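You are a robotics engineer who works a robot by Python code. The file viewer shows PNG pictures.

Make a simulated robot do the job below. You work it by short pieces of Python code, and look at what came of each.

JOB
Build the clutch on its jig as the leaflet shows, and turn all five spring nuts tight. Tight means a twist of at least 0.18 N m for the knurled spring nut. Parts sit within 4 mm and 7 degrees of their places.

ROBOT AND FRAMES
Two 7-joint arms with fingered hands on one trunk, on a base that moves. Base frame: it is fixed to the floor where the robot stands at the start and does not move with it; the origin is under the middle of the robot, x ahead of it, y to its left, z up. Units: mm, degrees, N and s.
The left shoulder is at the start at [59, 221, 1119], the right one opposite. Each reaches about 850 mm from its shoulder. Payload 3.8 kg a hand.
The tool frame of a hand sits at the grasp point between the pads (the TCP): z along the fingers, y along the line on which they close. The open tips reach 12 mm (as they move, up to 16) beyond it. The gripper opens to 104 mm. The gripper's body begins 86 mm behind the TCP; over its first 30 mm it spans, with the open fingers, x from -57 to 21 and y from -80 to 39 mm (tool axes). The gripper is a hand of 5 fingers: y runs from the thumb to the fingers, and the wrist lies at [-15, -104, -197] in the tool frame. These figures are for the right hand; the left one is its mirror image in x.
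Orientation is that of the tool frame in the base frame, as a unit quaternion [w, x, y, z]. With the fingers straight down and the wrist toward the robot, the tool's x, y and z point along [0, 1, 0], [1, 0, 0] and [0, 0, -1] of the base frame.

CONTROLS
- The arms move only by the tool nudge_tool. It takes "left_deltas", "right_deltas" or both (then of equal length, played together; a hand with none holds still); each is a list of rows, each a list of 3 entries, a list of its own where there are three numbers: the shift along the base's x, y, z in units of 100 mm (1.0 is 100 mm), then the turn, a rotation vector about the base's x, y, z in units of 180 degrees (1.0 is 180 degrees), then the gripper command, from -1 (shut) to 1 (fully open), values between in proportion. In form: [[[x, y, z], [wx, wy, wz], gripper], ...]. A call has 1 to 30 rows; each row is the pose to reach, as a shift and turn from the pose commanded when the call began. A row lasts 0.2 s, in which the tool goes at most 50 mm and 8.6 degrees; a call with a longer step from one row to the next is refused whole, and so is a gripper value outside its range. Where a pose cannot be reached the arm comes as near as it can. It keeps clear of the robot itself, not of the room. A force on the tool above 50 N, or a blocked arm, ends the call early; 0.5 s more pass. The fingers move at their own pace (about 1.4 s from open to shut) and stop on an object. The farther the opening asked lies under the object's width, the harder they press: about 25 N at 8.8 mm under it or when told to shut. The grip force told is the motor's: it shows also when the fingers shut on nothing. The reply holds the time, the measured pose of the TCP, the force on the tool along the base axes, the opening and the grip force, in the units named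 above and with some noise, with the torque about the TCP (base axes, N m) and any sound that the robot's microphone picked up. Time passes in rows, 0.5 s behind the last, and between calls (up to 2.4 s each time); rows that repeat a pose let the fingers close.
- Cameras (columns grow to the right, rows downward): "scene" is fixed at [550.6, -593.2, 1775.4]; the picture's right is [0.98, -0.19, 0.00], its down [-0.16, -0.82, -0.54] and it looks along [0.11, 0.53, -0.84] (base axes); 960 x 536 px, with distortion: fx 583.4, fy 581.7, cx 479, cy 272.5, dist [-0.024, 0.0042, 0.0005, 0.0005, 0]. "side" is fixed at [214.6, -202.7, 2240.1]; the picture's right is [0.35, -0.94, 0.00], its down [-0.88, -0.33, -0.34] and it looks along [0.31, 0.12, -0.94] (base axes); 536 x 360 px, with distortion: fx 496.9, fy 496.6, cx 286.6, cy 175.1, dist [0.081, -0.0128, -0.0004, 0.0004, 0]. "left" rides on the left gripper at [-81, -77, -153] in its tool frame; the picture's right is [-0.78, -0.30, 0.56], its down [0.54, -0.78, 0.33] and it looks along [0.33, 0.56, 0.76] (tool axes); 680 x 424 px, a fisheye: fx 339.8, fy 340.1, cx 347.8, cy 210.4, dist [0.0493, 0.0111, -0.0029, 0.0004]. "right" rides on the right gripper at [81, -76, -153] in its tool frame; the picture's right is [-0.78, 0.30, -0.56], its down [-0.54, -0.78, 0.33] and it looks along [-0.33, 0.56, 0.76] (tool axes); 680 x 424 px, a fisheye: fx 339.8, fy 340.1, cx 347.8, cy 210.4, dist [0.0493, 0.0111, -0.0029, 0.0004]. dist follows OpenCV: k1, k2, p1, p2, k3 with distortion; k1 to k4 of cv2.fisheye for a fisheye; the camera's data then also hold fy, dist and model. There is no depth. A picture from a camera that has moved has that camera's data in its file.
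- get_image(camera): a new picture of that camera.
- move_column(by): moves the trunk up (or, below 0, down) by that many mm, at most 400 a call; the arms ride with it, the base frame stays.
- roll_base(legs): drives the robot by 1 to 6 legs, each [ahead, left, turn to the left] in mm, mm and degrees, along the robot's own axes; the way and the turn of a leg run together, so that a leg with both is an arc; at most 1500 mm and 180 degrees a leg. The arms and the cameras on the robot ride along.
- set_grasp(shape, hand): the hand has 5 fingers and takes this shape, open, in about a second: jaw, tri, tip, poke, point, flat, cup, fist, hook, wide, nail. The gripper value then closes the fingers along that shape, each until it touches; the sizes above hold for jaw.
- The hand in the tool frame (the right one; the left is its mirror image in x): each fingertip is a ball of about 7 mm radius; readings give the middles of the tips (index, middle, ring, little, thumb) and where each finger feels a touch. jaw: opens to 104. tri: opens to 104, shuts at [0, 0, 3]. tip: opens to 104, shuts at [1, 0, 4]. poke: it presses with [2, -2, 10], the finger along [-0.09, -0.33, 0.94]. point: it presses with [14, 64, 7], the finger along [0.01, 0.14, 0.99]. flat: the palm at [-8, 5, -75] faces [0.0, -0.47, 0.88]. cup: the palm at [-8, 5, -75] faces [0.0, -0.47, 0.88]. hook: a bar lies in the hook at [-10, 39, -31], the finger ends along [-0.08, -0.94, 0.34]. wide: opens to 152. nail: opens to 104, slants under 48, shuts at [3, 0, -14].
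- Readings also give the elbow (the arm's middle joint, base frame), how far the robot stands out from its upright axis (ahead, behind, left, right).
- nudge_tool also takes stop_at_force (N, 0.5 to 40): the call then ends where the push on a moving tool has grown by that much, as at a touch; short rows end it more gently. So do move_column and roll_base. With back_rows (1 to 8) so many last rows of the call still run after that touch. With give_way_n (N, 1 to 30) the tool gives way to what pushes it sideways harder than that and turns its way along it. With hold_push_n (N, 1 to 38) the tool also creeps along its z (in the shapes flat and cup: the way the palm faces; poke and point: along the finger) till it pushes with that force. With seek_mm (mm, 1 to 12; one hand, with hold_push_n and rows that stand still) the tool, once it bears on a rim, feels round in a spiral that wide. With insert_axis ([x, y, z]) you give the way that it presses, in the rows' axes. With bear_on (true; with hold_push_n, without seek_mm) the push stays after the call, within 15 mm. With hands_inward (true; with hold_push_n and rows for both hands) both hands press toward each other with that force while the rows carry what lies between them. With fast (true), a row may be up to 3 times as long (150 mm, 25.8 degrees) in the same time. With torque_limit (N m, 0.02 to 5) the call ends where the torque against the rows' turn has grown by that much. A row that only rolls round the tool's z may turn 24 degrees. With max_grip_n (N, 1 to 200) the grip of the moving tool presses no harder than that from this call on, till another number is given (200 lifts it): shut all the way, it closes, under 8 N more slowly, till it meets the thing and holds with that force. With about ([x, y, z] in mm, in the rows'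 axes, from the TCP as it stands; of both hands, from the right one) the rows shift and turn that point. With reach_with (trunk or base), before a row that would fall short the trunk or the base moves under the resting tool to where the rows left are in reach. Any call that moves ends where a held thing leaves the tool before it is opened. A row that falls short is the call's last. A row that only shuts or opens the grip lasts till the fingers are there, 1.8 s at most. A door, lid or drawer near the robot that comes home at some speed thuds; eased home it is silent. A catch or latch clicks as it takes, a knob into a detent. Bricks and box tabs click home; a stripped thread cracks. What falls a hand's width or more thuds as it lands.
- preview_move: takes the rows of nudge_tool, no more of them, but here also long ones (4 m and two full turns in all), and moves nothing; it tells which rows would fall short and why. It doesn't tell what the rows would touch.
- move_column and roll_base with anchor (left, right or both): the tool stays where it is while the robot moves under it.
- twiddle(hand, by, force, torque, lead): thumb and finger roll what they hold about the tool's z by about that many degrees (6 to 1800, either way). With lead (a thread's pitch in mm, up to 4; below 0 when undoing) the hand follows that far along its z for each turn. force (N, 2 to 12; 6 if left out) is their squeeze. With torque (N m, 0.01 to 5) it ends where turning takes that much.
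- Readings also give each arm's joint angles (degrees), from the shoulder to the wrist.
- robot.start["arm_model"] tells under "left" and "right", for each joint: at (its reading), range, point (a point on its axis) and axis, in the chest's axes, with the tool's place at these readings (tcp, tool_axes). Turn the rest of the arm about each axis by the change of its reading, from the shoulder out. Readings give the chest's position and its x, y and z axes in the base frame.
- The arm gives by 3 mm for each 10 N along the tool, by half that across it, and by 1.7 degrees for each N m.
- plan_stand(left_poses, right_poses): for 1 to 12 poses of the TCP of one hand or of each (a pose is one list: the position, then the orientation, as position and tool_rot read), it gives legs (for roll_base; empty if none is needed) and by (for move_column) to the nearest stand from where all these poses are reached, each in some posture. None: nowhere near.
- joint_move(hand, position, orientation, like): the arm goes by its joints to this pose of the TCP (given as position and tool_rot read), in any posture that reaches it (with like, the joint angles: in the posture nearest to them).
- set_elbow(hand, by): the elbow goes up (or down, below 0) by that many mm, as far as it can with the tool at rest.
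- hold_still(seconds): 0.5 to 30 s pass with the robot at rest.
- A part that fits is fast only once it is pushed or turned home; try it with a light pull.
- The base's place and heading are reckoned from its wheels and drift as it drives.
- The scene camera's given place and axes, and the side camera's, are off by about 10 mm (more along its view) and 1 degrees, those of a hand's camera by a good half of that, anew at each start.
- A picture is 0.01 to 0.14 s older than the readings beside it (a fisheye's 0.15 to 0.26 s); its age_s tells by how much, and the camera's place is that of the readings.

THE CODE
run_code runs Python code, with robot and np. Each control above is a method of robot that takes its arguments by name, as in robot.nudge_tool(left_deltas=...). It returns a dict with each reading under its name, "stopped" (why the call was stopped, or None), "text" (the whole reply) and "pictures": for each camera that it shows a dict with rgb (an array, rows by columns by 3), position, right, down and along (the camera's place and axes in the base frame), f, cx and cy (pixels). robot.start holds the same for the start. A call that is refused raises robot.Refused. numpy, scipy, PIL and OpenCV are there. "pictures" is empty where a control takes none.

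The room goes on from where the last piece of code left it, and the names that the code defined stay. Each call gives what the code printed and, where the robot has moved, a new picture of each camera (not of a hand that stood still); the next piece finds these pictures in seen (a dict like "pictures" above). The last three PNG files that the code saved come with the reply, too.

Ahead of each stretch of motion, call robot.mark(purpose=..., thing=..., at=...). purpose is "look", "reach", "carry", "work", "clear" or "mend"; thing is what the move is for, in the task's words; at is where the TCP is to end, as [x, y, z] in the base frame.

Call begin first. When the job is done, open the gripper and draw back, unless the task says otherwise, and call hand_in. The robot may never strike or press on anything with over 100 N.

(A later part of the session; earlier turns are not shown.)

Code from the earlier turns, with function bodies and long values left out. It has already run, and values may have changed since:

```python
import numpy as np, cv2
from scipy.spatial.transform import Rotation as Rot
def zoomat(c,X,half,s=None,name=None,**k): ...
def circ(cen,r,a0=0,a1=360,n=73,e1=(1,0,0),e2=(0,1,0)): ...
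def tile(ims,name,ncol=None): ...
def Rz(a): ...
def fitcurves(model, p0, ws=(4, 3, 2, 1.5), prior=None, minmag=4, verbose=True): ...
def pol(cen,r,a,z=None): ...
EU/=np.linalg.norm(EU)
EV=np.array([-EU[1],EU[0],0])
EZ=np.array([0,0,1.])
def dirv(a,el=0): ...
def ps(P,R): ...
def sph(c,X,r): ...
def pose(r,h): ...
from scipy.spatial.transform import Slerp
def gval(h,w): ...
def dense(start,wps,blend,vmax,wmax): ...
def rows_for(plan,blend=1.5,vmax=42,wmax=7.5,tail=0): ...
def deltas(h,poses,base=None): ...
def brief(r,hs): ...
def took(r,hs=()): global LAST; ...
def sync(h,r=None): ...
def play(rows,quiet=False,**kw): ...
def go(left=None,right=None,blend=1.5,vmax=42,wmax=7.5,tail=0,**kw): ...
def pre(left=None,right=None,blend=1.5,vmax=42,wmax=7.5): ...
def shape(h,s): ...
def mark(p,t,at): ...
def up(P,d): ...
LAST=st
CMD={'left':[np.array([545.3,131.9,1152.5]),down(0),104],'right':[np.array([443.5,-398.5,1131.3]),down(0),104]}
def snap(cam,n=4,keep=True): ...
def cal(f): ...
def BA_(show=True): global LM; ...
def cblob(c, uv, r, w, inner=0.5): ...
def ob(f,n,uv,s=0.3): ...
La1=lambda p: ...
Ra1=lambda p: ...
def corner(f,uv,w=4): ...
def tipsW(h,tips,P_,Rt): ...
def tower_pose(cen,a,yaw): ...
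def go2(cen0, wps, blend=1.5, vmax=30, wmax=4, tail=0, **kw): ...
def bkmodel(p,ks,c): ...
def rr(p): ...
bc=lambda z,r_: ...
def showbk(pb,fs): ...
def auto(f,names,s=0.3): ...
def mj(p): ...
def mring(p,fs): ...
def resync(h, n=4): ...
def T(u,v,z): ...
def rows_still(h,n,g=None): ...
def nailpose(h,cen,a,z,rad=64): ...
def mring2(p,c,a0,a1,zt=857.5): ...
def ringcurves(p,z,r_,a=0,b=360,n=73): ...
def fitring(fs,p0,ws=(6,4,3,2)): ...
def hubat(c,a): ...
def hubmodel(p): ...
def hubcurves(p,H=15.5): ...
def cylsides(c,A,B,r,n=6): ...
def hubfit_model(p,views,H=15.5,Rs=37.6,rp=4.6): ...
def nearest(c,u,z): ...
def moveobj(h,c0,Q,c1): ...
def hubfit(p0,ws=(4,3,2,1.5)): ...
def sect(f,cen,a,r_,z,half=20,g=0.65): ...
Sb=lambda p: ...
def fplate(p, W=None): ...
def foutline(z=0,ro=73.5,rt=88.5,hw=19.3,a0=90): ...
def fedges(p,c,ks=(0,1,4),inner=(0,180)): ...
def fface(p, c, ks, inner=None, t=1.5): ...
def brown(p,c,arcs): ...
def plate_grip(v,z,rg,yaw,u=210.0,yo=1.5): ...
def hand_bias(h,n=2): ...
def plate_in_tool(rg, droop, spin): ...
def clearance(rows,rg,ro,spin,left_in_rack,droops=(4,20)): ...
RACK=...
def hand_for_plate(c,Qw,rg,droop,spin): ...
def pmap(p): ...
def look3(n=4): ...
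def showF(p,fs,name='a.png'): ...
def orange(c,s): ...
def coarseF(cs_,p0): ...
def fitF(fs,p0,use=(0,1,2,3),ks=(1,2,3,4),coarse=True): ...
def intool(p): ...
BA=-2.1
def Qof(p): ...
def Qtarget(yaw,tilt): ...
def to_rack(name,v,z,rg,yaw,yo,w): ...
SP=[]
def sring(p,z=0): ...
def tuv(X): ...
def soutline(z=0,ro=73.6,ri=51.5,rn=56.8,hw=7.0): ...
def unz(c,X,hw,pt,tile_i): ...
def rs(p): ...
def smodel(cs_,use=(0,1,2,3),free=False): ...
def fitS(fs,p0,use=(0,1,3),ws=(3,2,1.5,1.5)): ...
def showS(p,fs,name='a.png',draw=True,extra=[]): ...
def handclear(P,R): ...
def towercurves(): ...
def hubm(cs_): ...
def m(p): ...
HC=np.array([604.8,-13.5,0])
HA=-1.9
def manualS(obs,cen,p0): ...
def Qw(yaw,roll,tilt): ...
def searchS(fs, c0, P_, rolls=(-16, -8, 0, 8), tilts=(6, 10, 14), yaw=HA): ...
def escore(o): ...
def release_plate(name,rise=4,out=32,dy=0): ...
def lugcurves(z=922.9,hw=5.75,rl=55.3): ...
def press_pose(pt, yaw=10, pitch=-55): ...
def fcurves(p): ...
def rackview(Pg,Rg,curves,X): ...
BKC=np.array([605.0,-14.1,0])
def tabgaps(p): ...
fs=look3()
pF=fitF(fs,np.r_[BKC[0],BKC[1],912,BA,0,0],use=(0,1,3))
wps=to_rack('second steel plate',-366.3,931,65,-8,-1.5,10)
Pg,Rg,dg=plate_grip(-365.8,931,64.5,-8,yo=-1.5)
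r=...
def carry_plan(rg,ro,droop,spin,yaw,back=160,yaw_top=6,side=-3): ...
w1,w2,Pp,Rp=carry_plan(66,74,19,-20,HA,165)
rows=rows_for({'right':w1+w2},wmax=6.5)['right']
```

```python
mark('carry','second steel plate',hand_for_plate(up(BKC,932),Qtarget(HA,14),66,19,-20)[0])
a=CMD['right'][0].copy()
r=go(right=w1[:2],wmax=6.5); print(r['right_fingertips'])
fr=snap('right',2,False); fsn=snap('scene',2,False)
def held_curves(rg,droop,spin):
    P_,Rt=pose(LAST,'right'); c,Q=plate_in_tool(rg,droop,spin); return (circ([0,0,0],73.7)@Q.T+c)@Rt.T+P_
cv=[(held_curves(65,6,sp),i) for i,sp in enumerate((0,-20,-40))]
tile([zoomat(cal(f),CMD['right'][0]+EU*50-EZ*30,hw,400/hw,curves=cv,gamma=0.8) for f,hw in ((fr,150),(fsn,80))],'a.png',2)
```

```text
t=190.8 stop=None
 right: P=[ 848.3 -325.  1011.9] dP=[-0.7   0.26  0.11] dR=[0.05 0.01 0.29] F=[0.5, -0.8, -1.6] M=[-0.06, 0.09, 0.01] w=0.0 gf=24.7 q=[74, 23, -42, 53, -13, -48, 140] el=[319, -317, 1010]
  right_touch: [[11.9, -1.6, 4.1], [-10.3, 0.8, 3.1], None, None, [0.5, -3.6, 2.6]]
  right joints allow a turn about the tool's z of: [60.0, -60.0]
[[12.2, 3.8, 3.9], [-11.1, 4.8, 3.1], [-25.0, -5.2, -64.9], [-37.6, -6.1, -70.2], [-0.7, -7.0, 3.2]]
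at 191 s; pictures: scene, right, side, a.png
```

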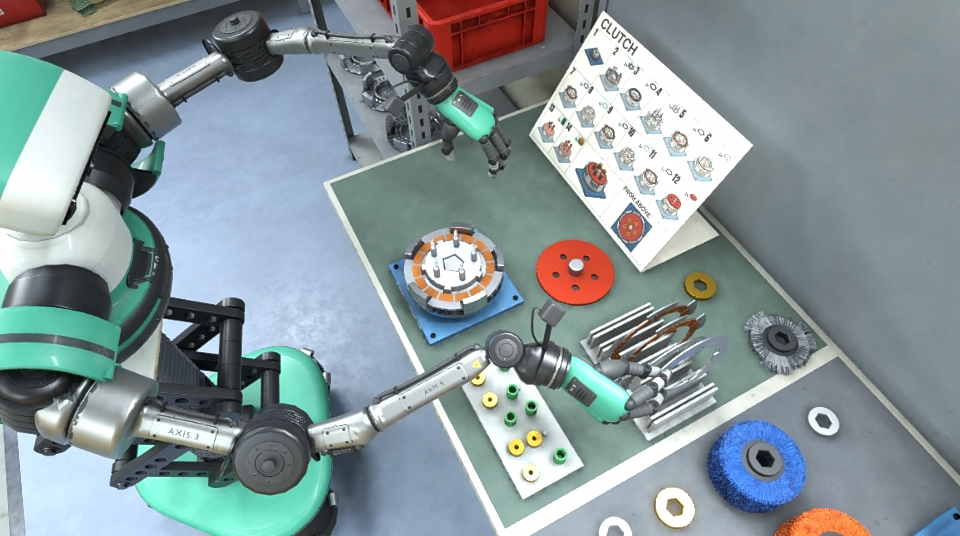

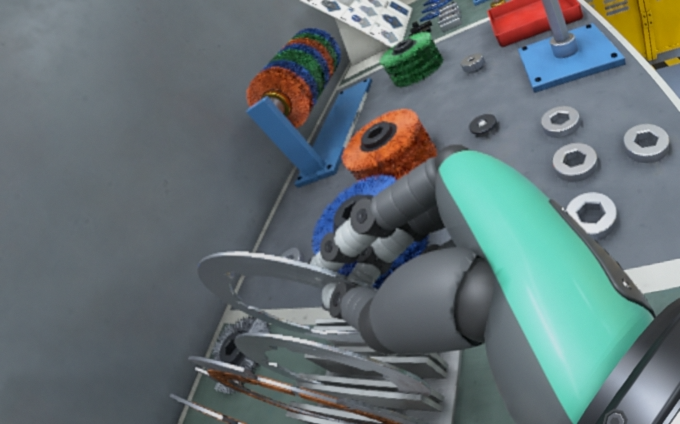

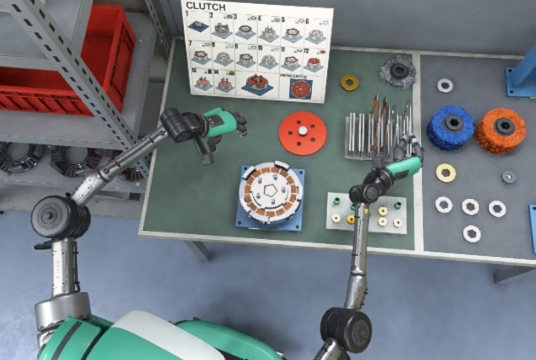

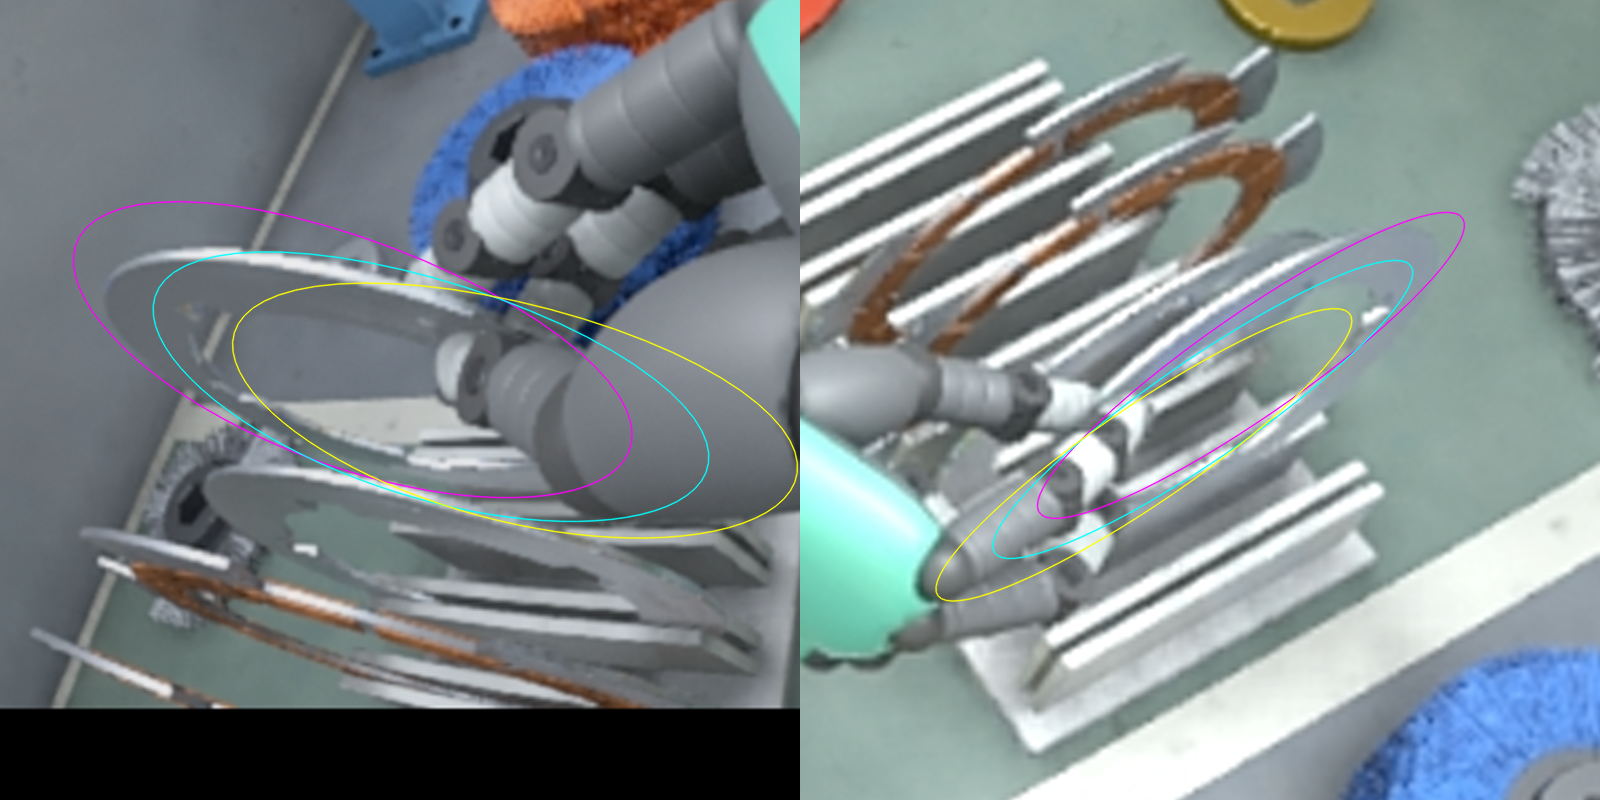

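```python
r=go(right=w1[2:]+w2,wmax=6.5,tail=1); print(r['right_fingertips'])
fs=look3()
def searchS2(fs,P_,Rt,rg=66,droops=(12,18,24,30),spins=(-8,-14,-20,-26,-32),rolls=(-8,0,8)):
    cs_=[cal(f) for f in fs]; m=smodel(cs_,(0,1,3)); cand=[]
    def topar(c,Q):
        n=Q[:,2]; rv=np.cross([0,0,1],n); rv=rv/(np.linalg.norm(rv)+1e-9)*np.arccos(n[2]); Y=Rot.from_rotvec(rv).as_matrix().T@Q
        return np.r_[c,np.degrees(np.arctan2(Y[1,0],Y[0,0])),np.degrees(rv[:2])]
    for dr in droops:
        for sp in spins:
            for ro_ in rolls:
                c,Q=plate_in_tool(rg,dr,sp); Rr=Rz(ro_); p=topar(P_+Rt@Rr@c,Rt@Rr@Q)
                try: p=fitcurves(m,p,(6,3),verbose=False)
                except Exception: continue
                cand.append((escore(m(p)),p))
    cand.sort(key=lambda x:-x[0]); best=[]
    for s_,p in cand[:4]:
        p=fitcurves(m,p,(3,2,1.5),verbose=False); best.append((escore(m(p)),p))
    best.sort(key=lambda x:-x[0]); print([(round(s_,3),p) for s_,p in best[:2]]); return best[0][1]
pS=searchS2(fs,*pose(LAST,'right')); showS(pS,fs); print(intool(pS))
```

```text
t=195.9 stop=None
 right: P=[537.4 -10.9 989.4] dP=[ 0.69  1.77 -0.49] dR=[ 0.14 -0.09  0.  ] F=[0.3, -0.2, -1.5] M=[-0.03, 0.11, 0.02] w=0.0 gf=25.2 q=[46, 30, -74, 94, -113, -75, 136] el=[225, -342, 906]
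  right_touch: [[8.3, 3.3, 0.6], [-10.6, 2.0, 1.8], None, None, [-0.4, -1.5, 4.6]]
  right joints allow a turn about the tool's z of: [70.0, -150.0]
[[8.4, 6.0, 4.0], [-10.6, 5.9, 4.4], [-24.7, -5.5, -65.9], [-37.6, -6.1, -70.2], [-1.2, -4.9, 1.9]]
[(0.855, array([602.13,  -6.76, 986.11,   6.57,  -1.27,   3.48])), (0.855, array([602.13,  -6.76, 986.11,   6.57,  -1.27,   3.48]))]
(array([-14.71, -24.42,  59.29]), array([ -0.14,  22.7 , -11.48]))
at 196 s; pictures: scene, right, side, a.png
```

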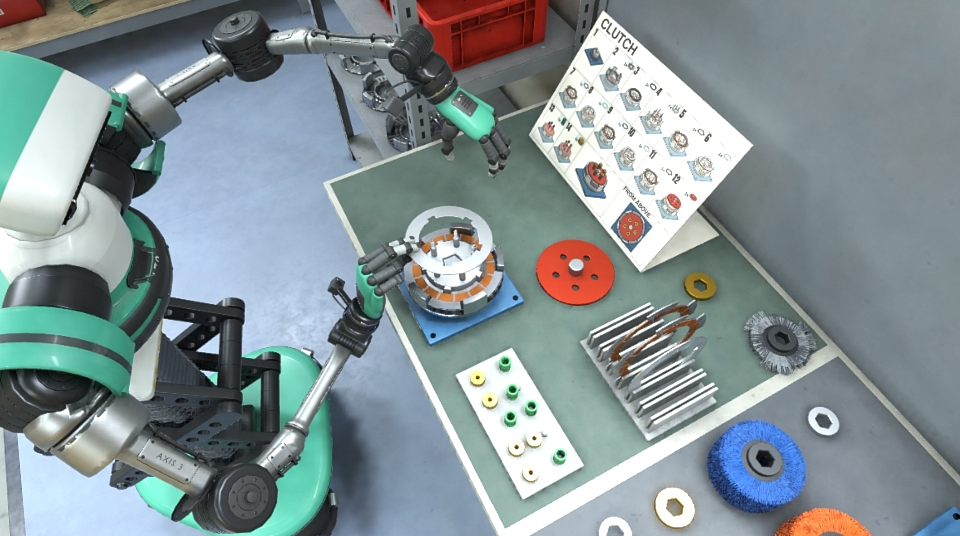

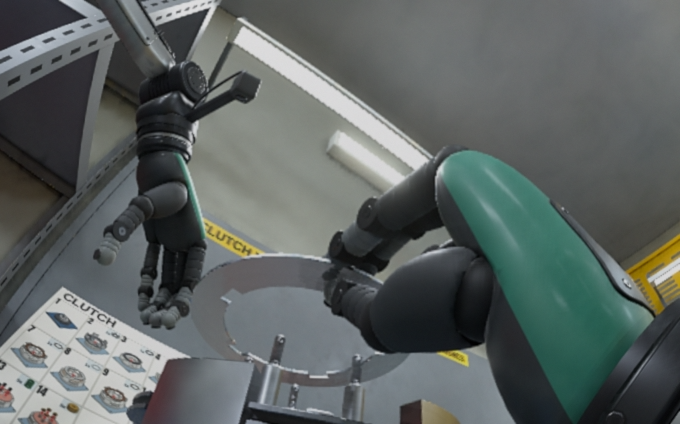

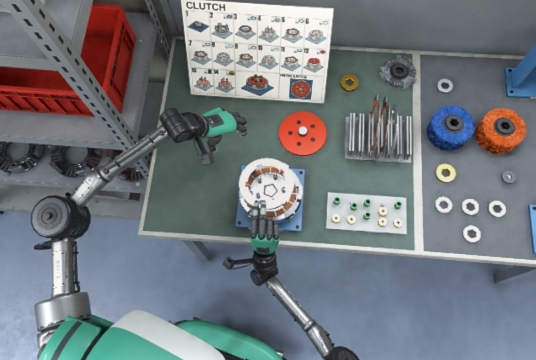

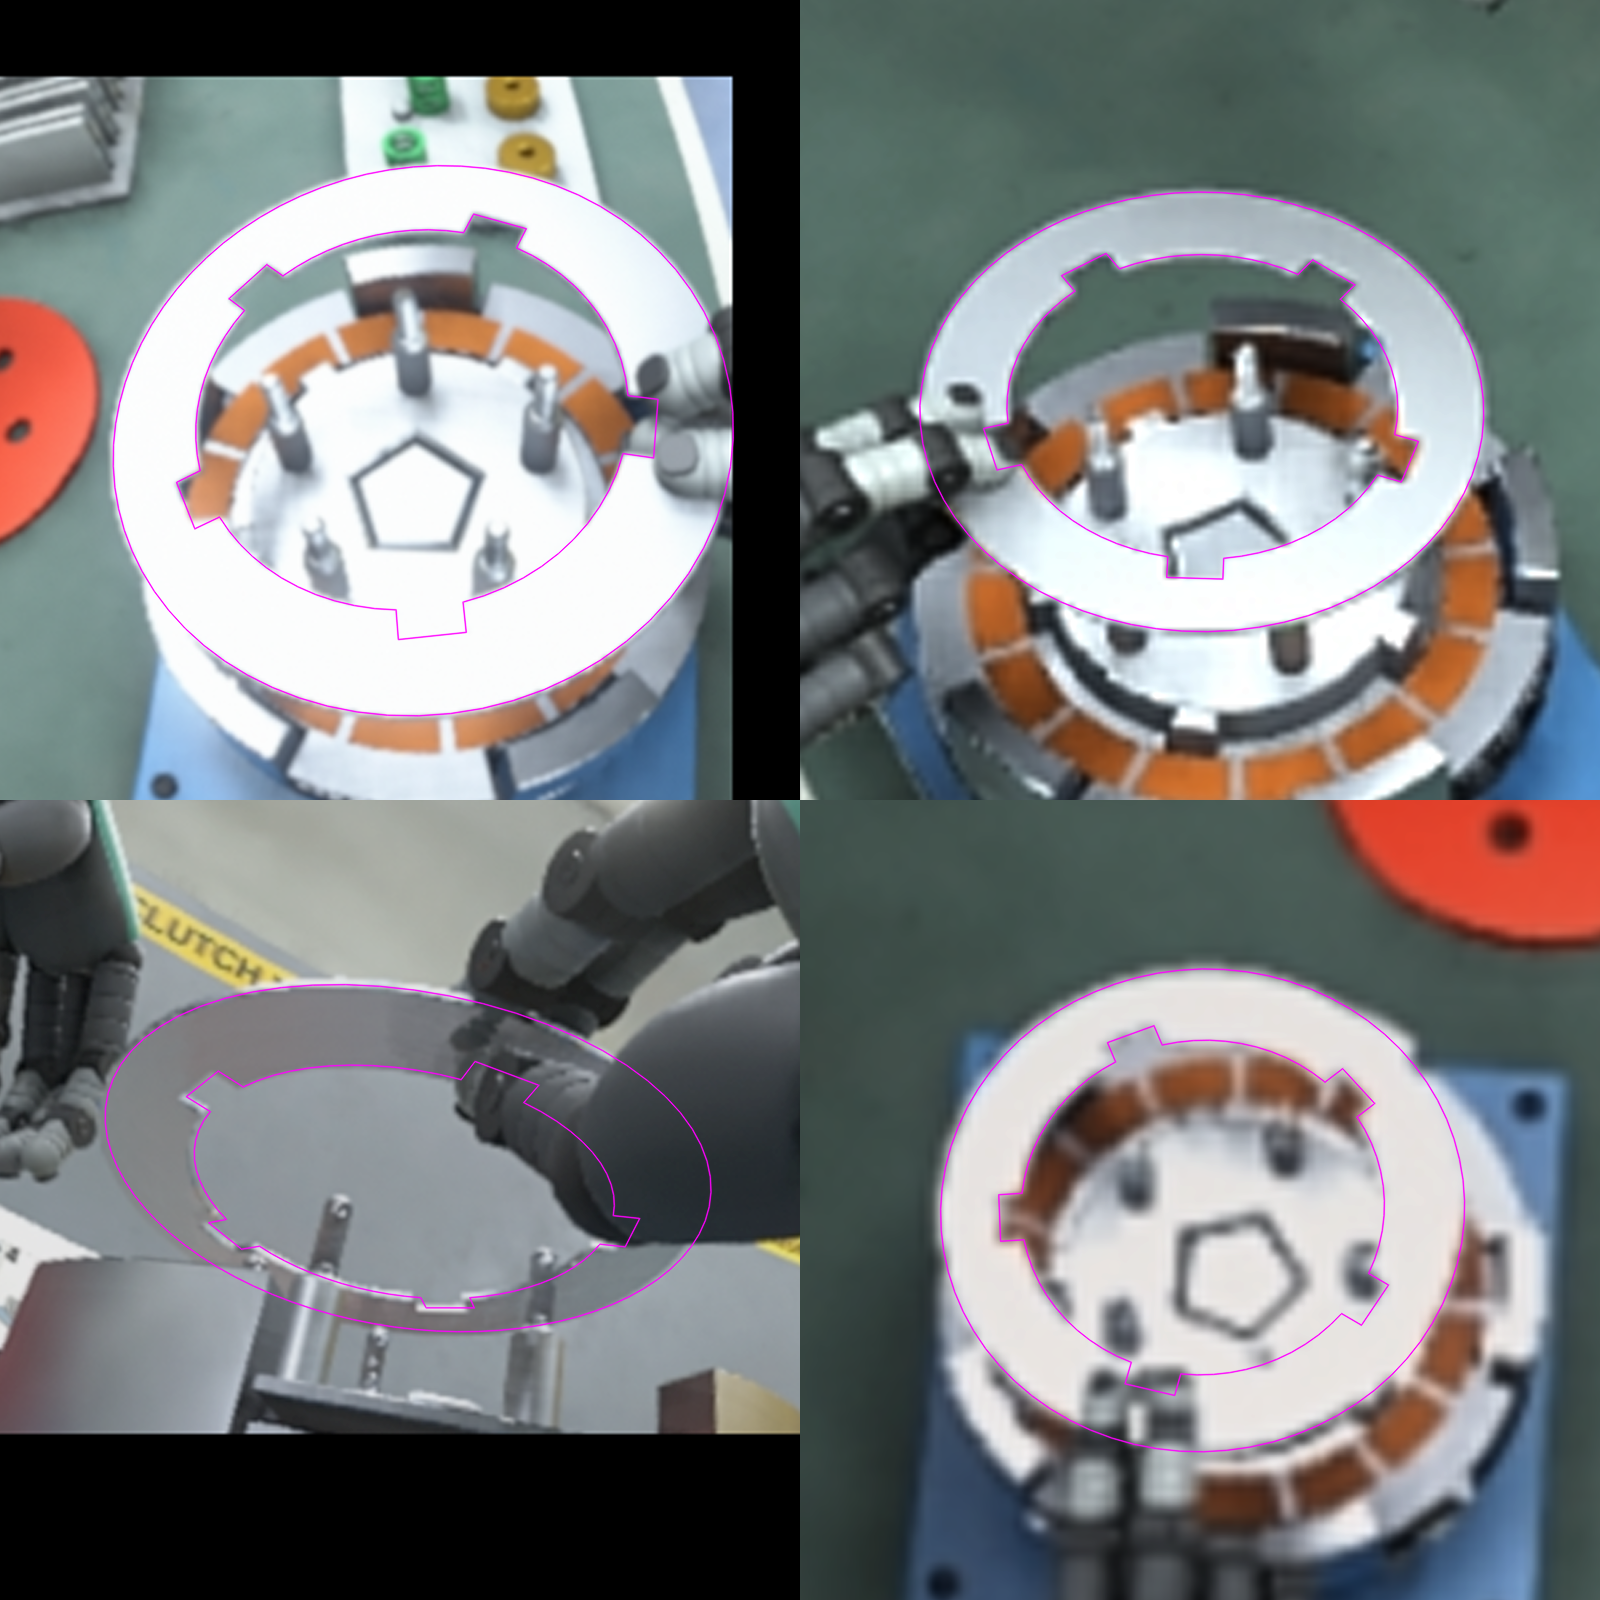

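```python
CMD['right'][0]=CMD['right'][0]+np.array([0.3,1.2,-0.4])
Q1=Qw(HA,0,10)@Qof(pS).T; Q2=Qw(HA,0,15.5)@Qof(pS).T
P1,R1=moveobj('right',pS[:3],Q1,up(HC,981)+[1.0,0,0]); P2,R2=moveobj('right',pS[:3],Q2,up(HC,941.5)+[1.5,0,0])
print(P1,P2,R2[2])
r=go(right=[(P1,R1,0,10),(up(P2,14),R2,0,12),(P2,R2,0,7)],wmax=3,tail=1); print(r['right_fingertips'])
fs=look3(); pS=searchS(fs,(HC[0]+1.5,HC[1]),CMD['right'][0],rolls=(-6,0,6),tilts=(15.5,)); showS(pS,fs); print(intool(pS))
```

```text
[541.49  -8.59 991.65] [543.31  -8.59 958.27] [0.05 0.99 0.13]
t=198.0 stop=None
 right: P=[542.9  -8.4 958. ] dP=[-0.41  0.19 -0.27] dR=[-0.02  0.11  0.06] F=[1.0, -0.6, -1.4] M=[-0.02, 0.08, -0.01] w=0.0 gf=24.9 q=[40, 27, -70, 98, -103, -71, 122] el=[205, -329, 884]
  right_touch: [[7.1, 2.5, 2.0], [-9.3, 2.5, 2.2], None, None, [-0.7, 0.1, 4.1]]
  right joints allow a turn about the tool's z of: [110.0, -80.0]
[[8.4, 6.0, 4.0], [-9.0, 6.4, 4.1], [-24.7, -5.5, -65.9], [-37.6, -6.1, -70.2], [-1.2, -4.9, 1.9]]
0.797 [606.18 -12.49 940.72  -1.33  -0.12  16.37]
0.797 [606.18 -12.49 940.72  -1.33  -0.12  16.37]
0.797 [606.18 -12.49 940.72  -1.33  -0.12  16.37]
(array([-14.78, -24.65,  58.74]), array([ -0.11,  23.58, -10.94]))
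at 198 s; pictures: scene, right, side, a.png
```

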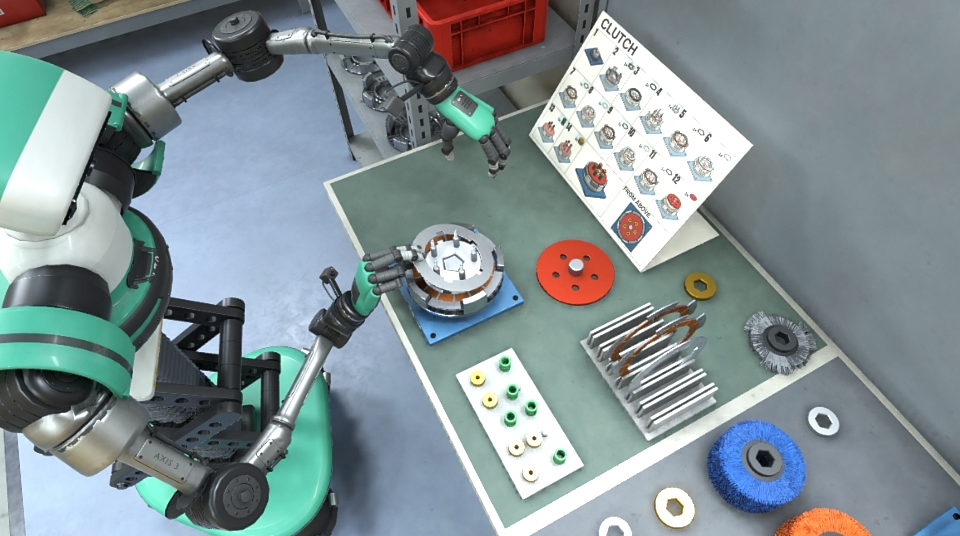

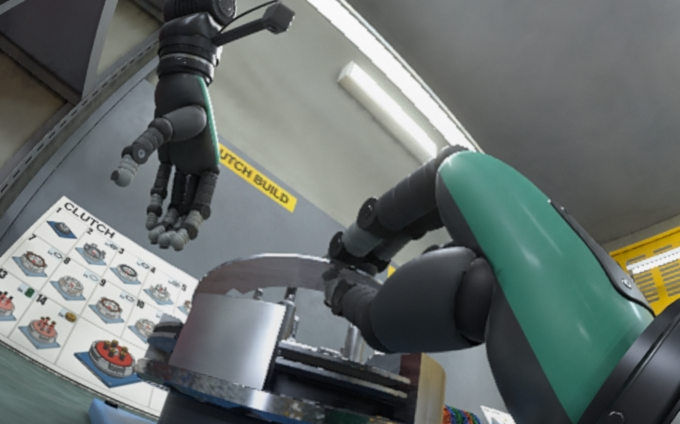

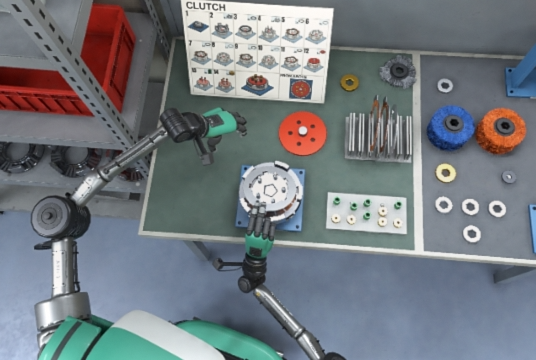

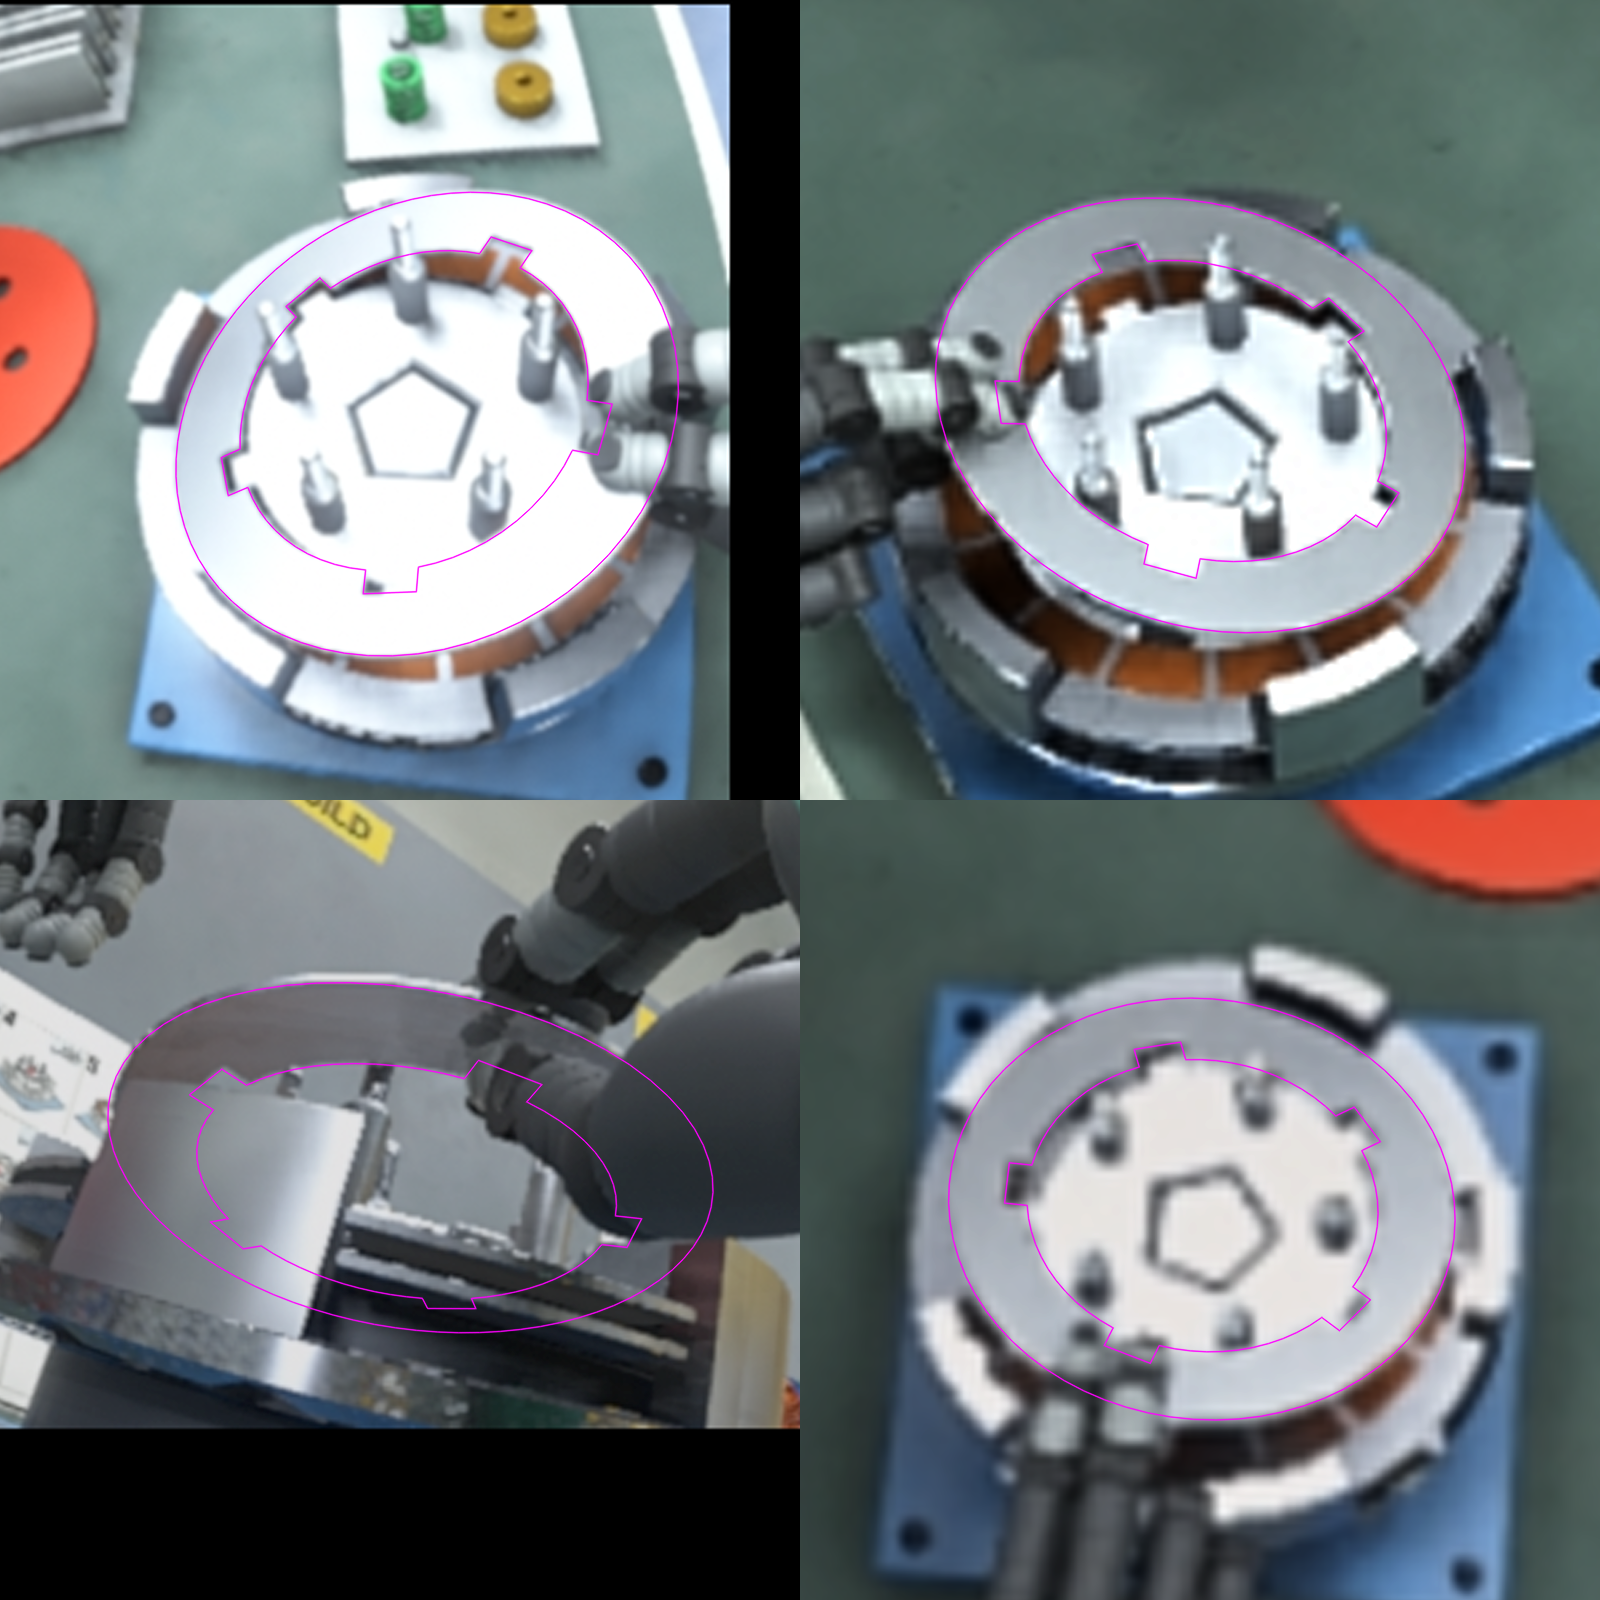

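```python
def notchgaps(p):
    W=pmap(p); o=[]
    for k in range(5):
        a=36+72*k; n=W(pol([0,0,0],54,a))[0]-HC; e=dirv(HA+a); t=dirv(HA+a+90); o.append((a,round(n@e-54,1),round(n@t,1),round(n[2],1)))
    return np.array(o)
P1,R1=moveobj('right',pS[:3],Qw(HA-0.15,0,16.3)@Qof(pS).T,up(HC,939)+[1.6,-0.2,0])
r=go(right=[(P1,R1,0,2),(up(P1,-4.2),None,0,2)],wmax=1,blend=0.5,stop_at_force=3,tail=1)
fs=look3(); pS=fitS(fs,np.r_[HC[0]+1.6,HC[1],935.5,HA,0,16]); showS(pS,fs); print(notchgaps(pS))
```

```text
t=199.3 stop=None
 right: P=[542.7 -10.2 950.7] dP=[-0.85 -1.21 -1.57] dR=[0.03 0.37 0.25] F=[0.3, 0.4, -1.5] M=[-0.02, 0.09, -0.01] w=0.0 gf=25.0 q=[40, 27, -71, 97, -104, -72, 122] el=[206, -328, 885]
  right_touch: [[6.9, 2.4, 2.5], [-8.0, 1.7, 2.8], None, None, [-1.0, -0.8, 3.9]]
  right joints allow a turn about the tool's z of: [100.0, -80.0]
fit [606.05 -13.79 934.63  -1.91  -0.53  15.5 ] n 572 med 0.31 inl 0.73
[[ 36.   -0.5  -0.1 922.4]
 [108.   -0.7  -1.6 938.2]
 [180.   -3.2   0.1 949. ]
 [252.   -0.4   1.9 940. ]
 [324.    0.   -0.4 923.5]]
at 199 s; pictures: scene, right, side, a.png
```

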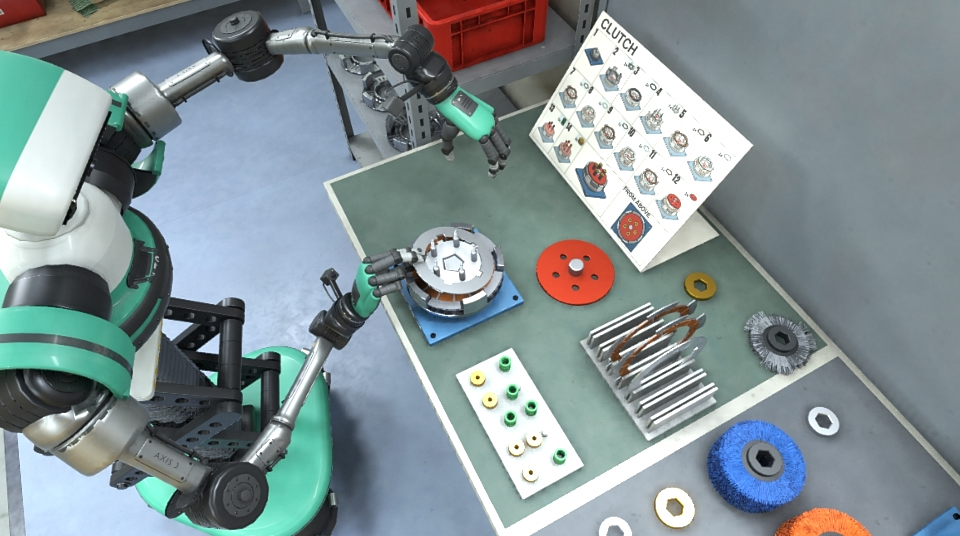

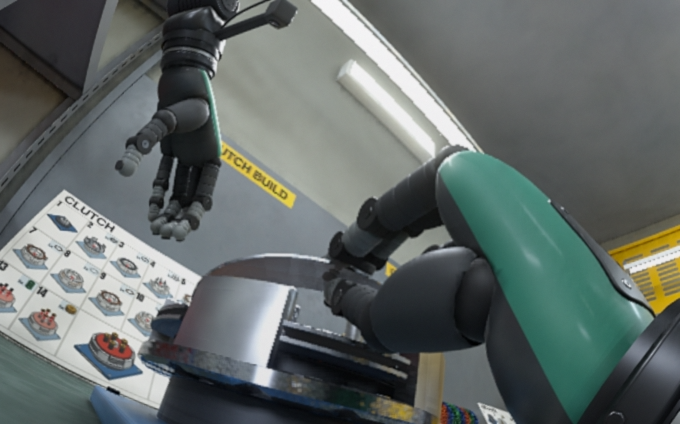

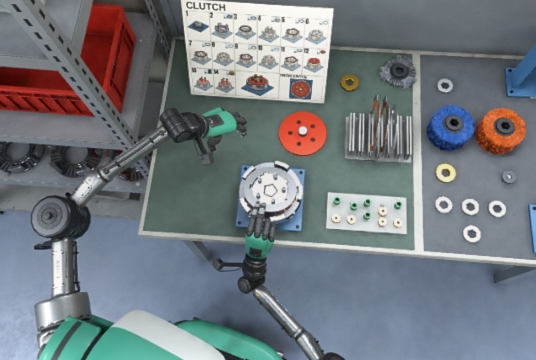

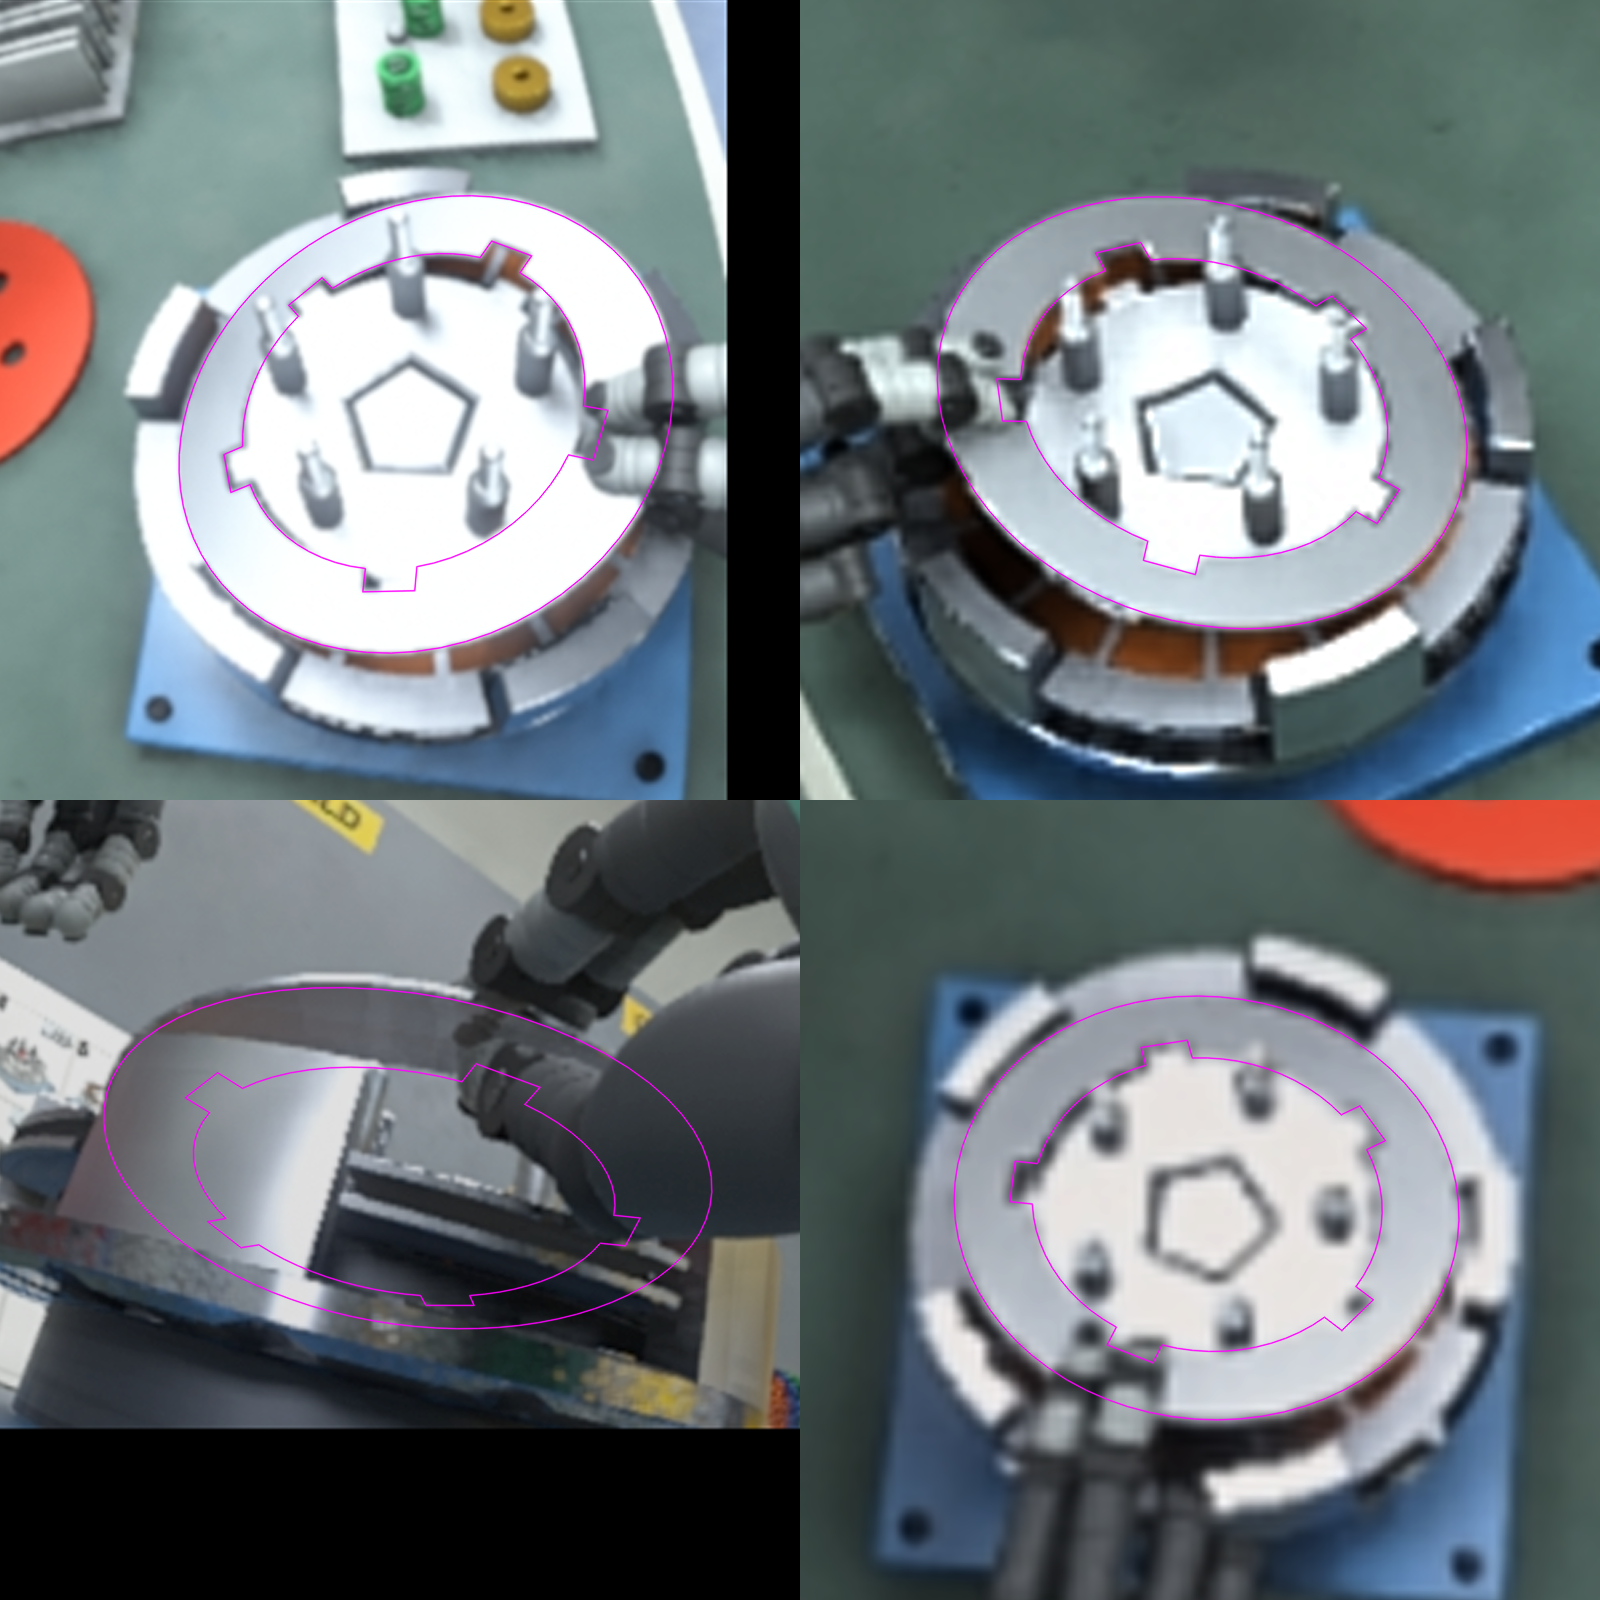

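```python
a=CMD['right'][0].copy(); d=dirv(BA)
mark('clear','second steel plate',a-d*30)
go(right=[(up(a,3.5)-d*2.5,None,9)],blend=0.1,tail=1,quiet=True)
r=go(right=[(up(a,0.5)-d*7,None,9,2.5)],blend=0.3); print(r['right_fingertips'])
fs=look3(); pS=searchS(fs,(HC[0]+1,HC[1]),up(CMD['right'][0],-6),rolls=(-5,0,5),tilts=(13,)); showS(pS,fs); print(notchgaps(pS))
```

```text
t=201.2 stop=None
 right: P=[536.2  -9.3 952.4] dP=[-0.36 -0.56 -0.37] dR=[0.03 0.37 0.25] F=[0.1, -0.2, -0.2] M=[-0.02, 0.03, 0.03] w=9.3 gf=0.1 q=[39, 27, -71, 98, -104, -72, 121] el=[202, -329, 878]
  right_touch: [None, None, None, None, [0.2, -34.9, -23.8]]
  right joints allow a turn about the tool's z of: [100.0, -80.0]
[[8.0, 11.9, 4.3], [-8.2, 12.3, 3.5], [-25.1, -7.1, -54.8], [-35.9, -7.6, -61.8], [1.3, -13.1, 3.1]]
0.702 [605.85 -12.58 931.76  -3.42   1.3   12.78]
0.701 [605.86 -12.57 931.76  -3.38   1.3   12.79]
0.701 [605.86 -12.57 931.76  -3.38   1.3   12.79]
[[ 36.    0.6  -0.6 922.4]
 [108.    0.4  -3.1 935.9]
 [180.   -2.4  -2.3 943.8]
 [252.   -1.3  -0.4 935. ]
 [324.   -0.7  -0.7 921.8]]
at 201 s; pictures: scene, right, side, a.png
```

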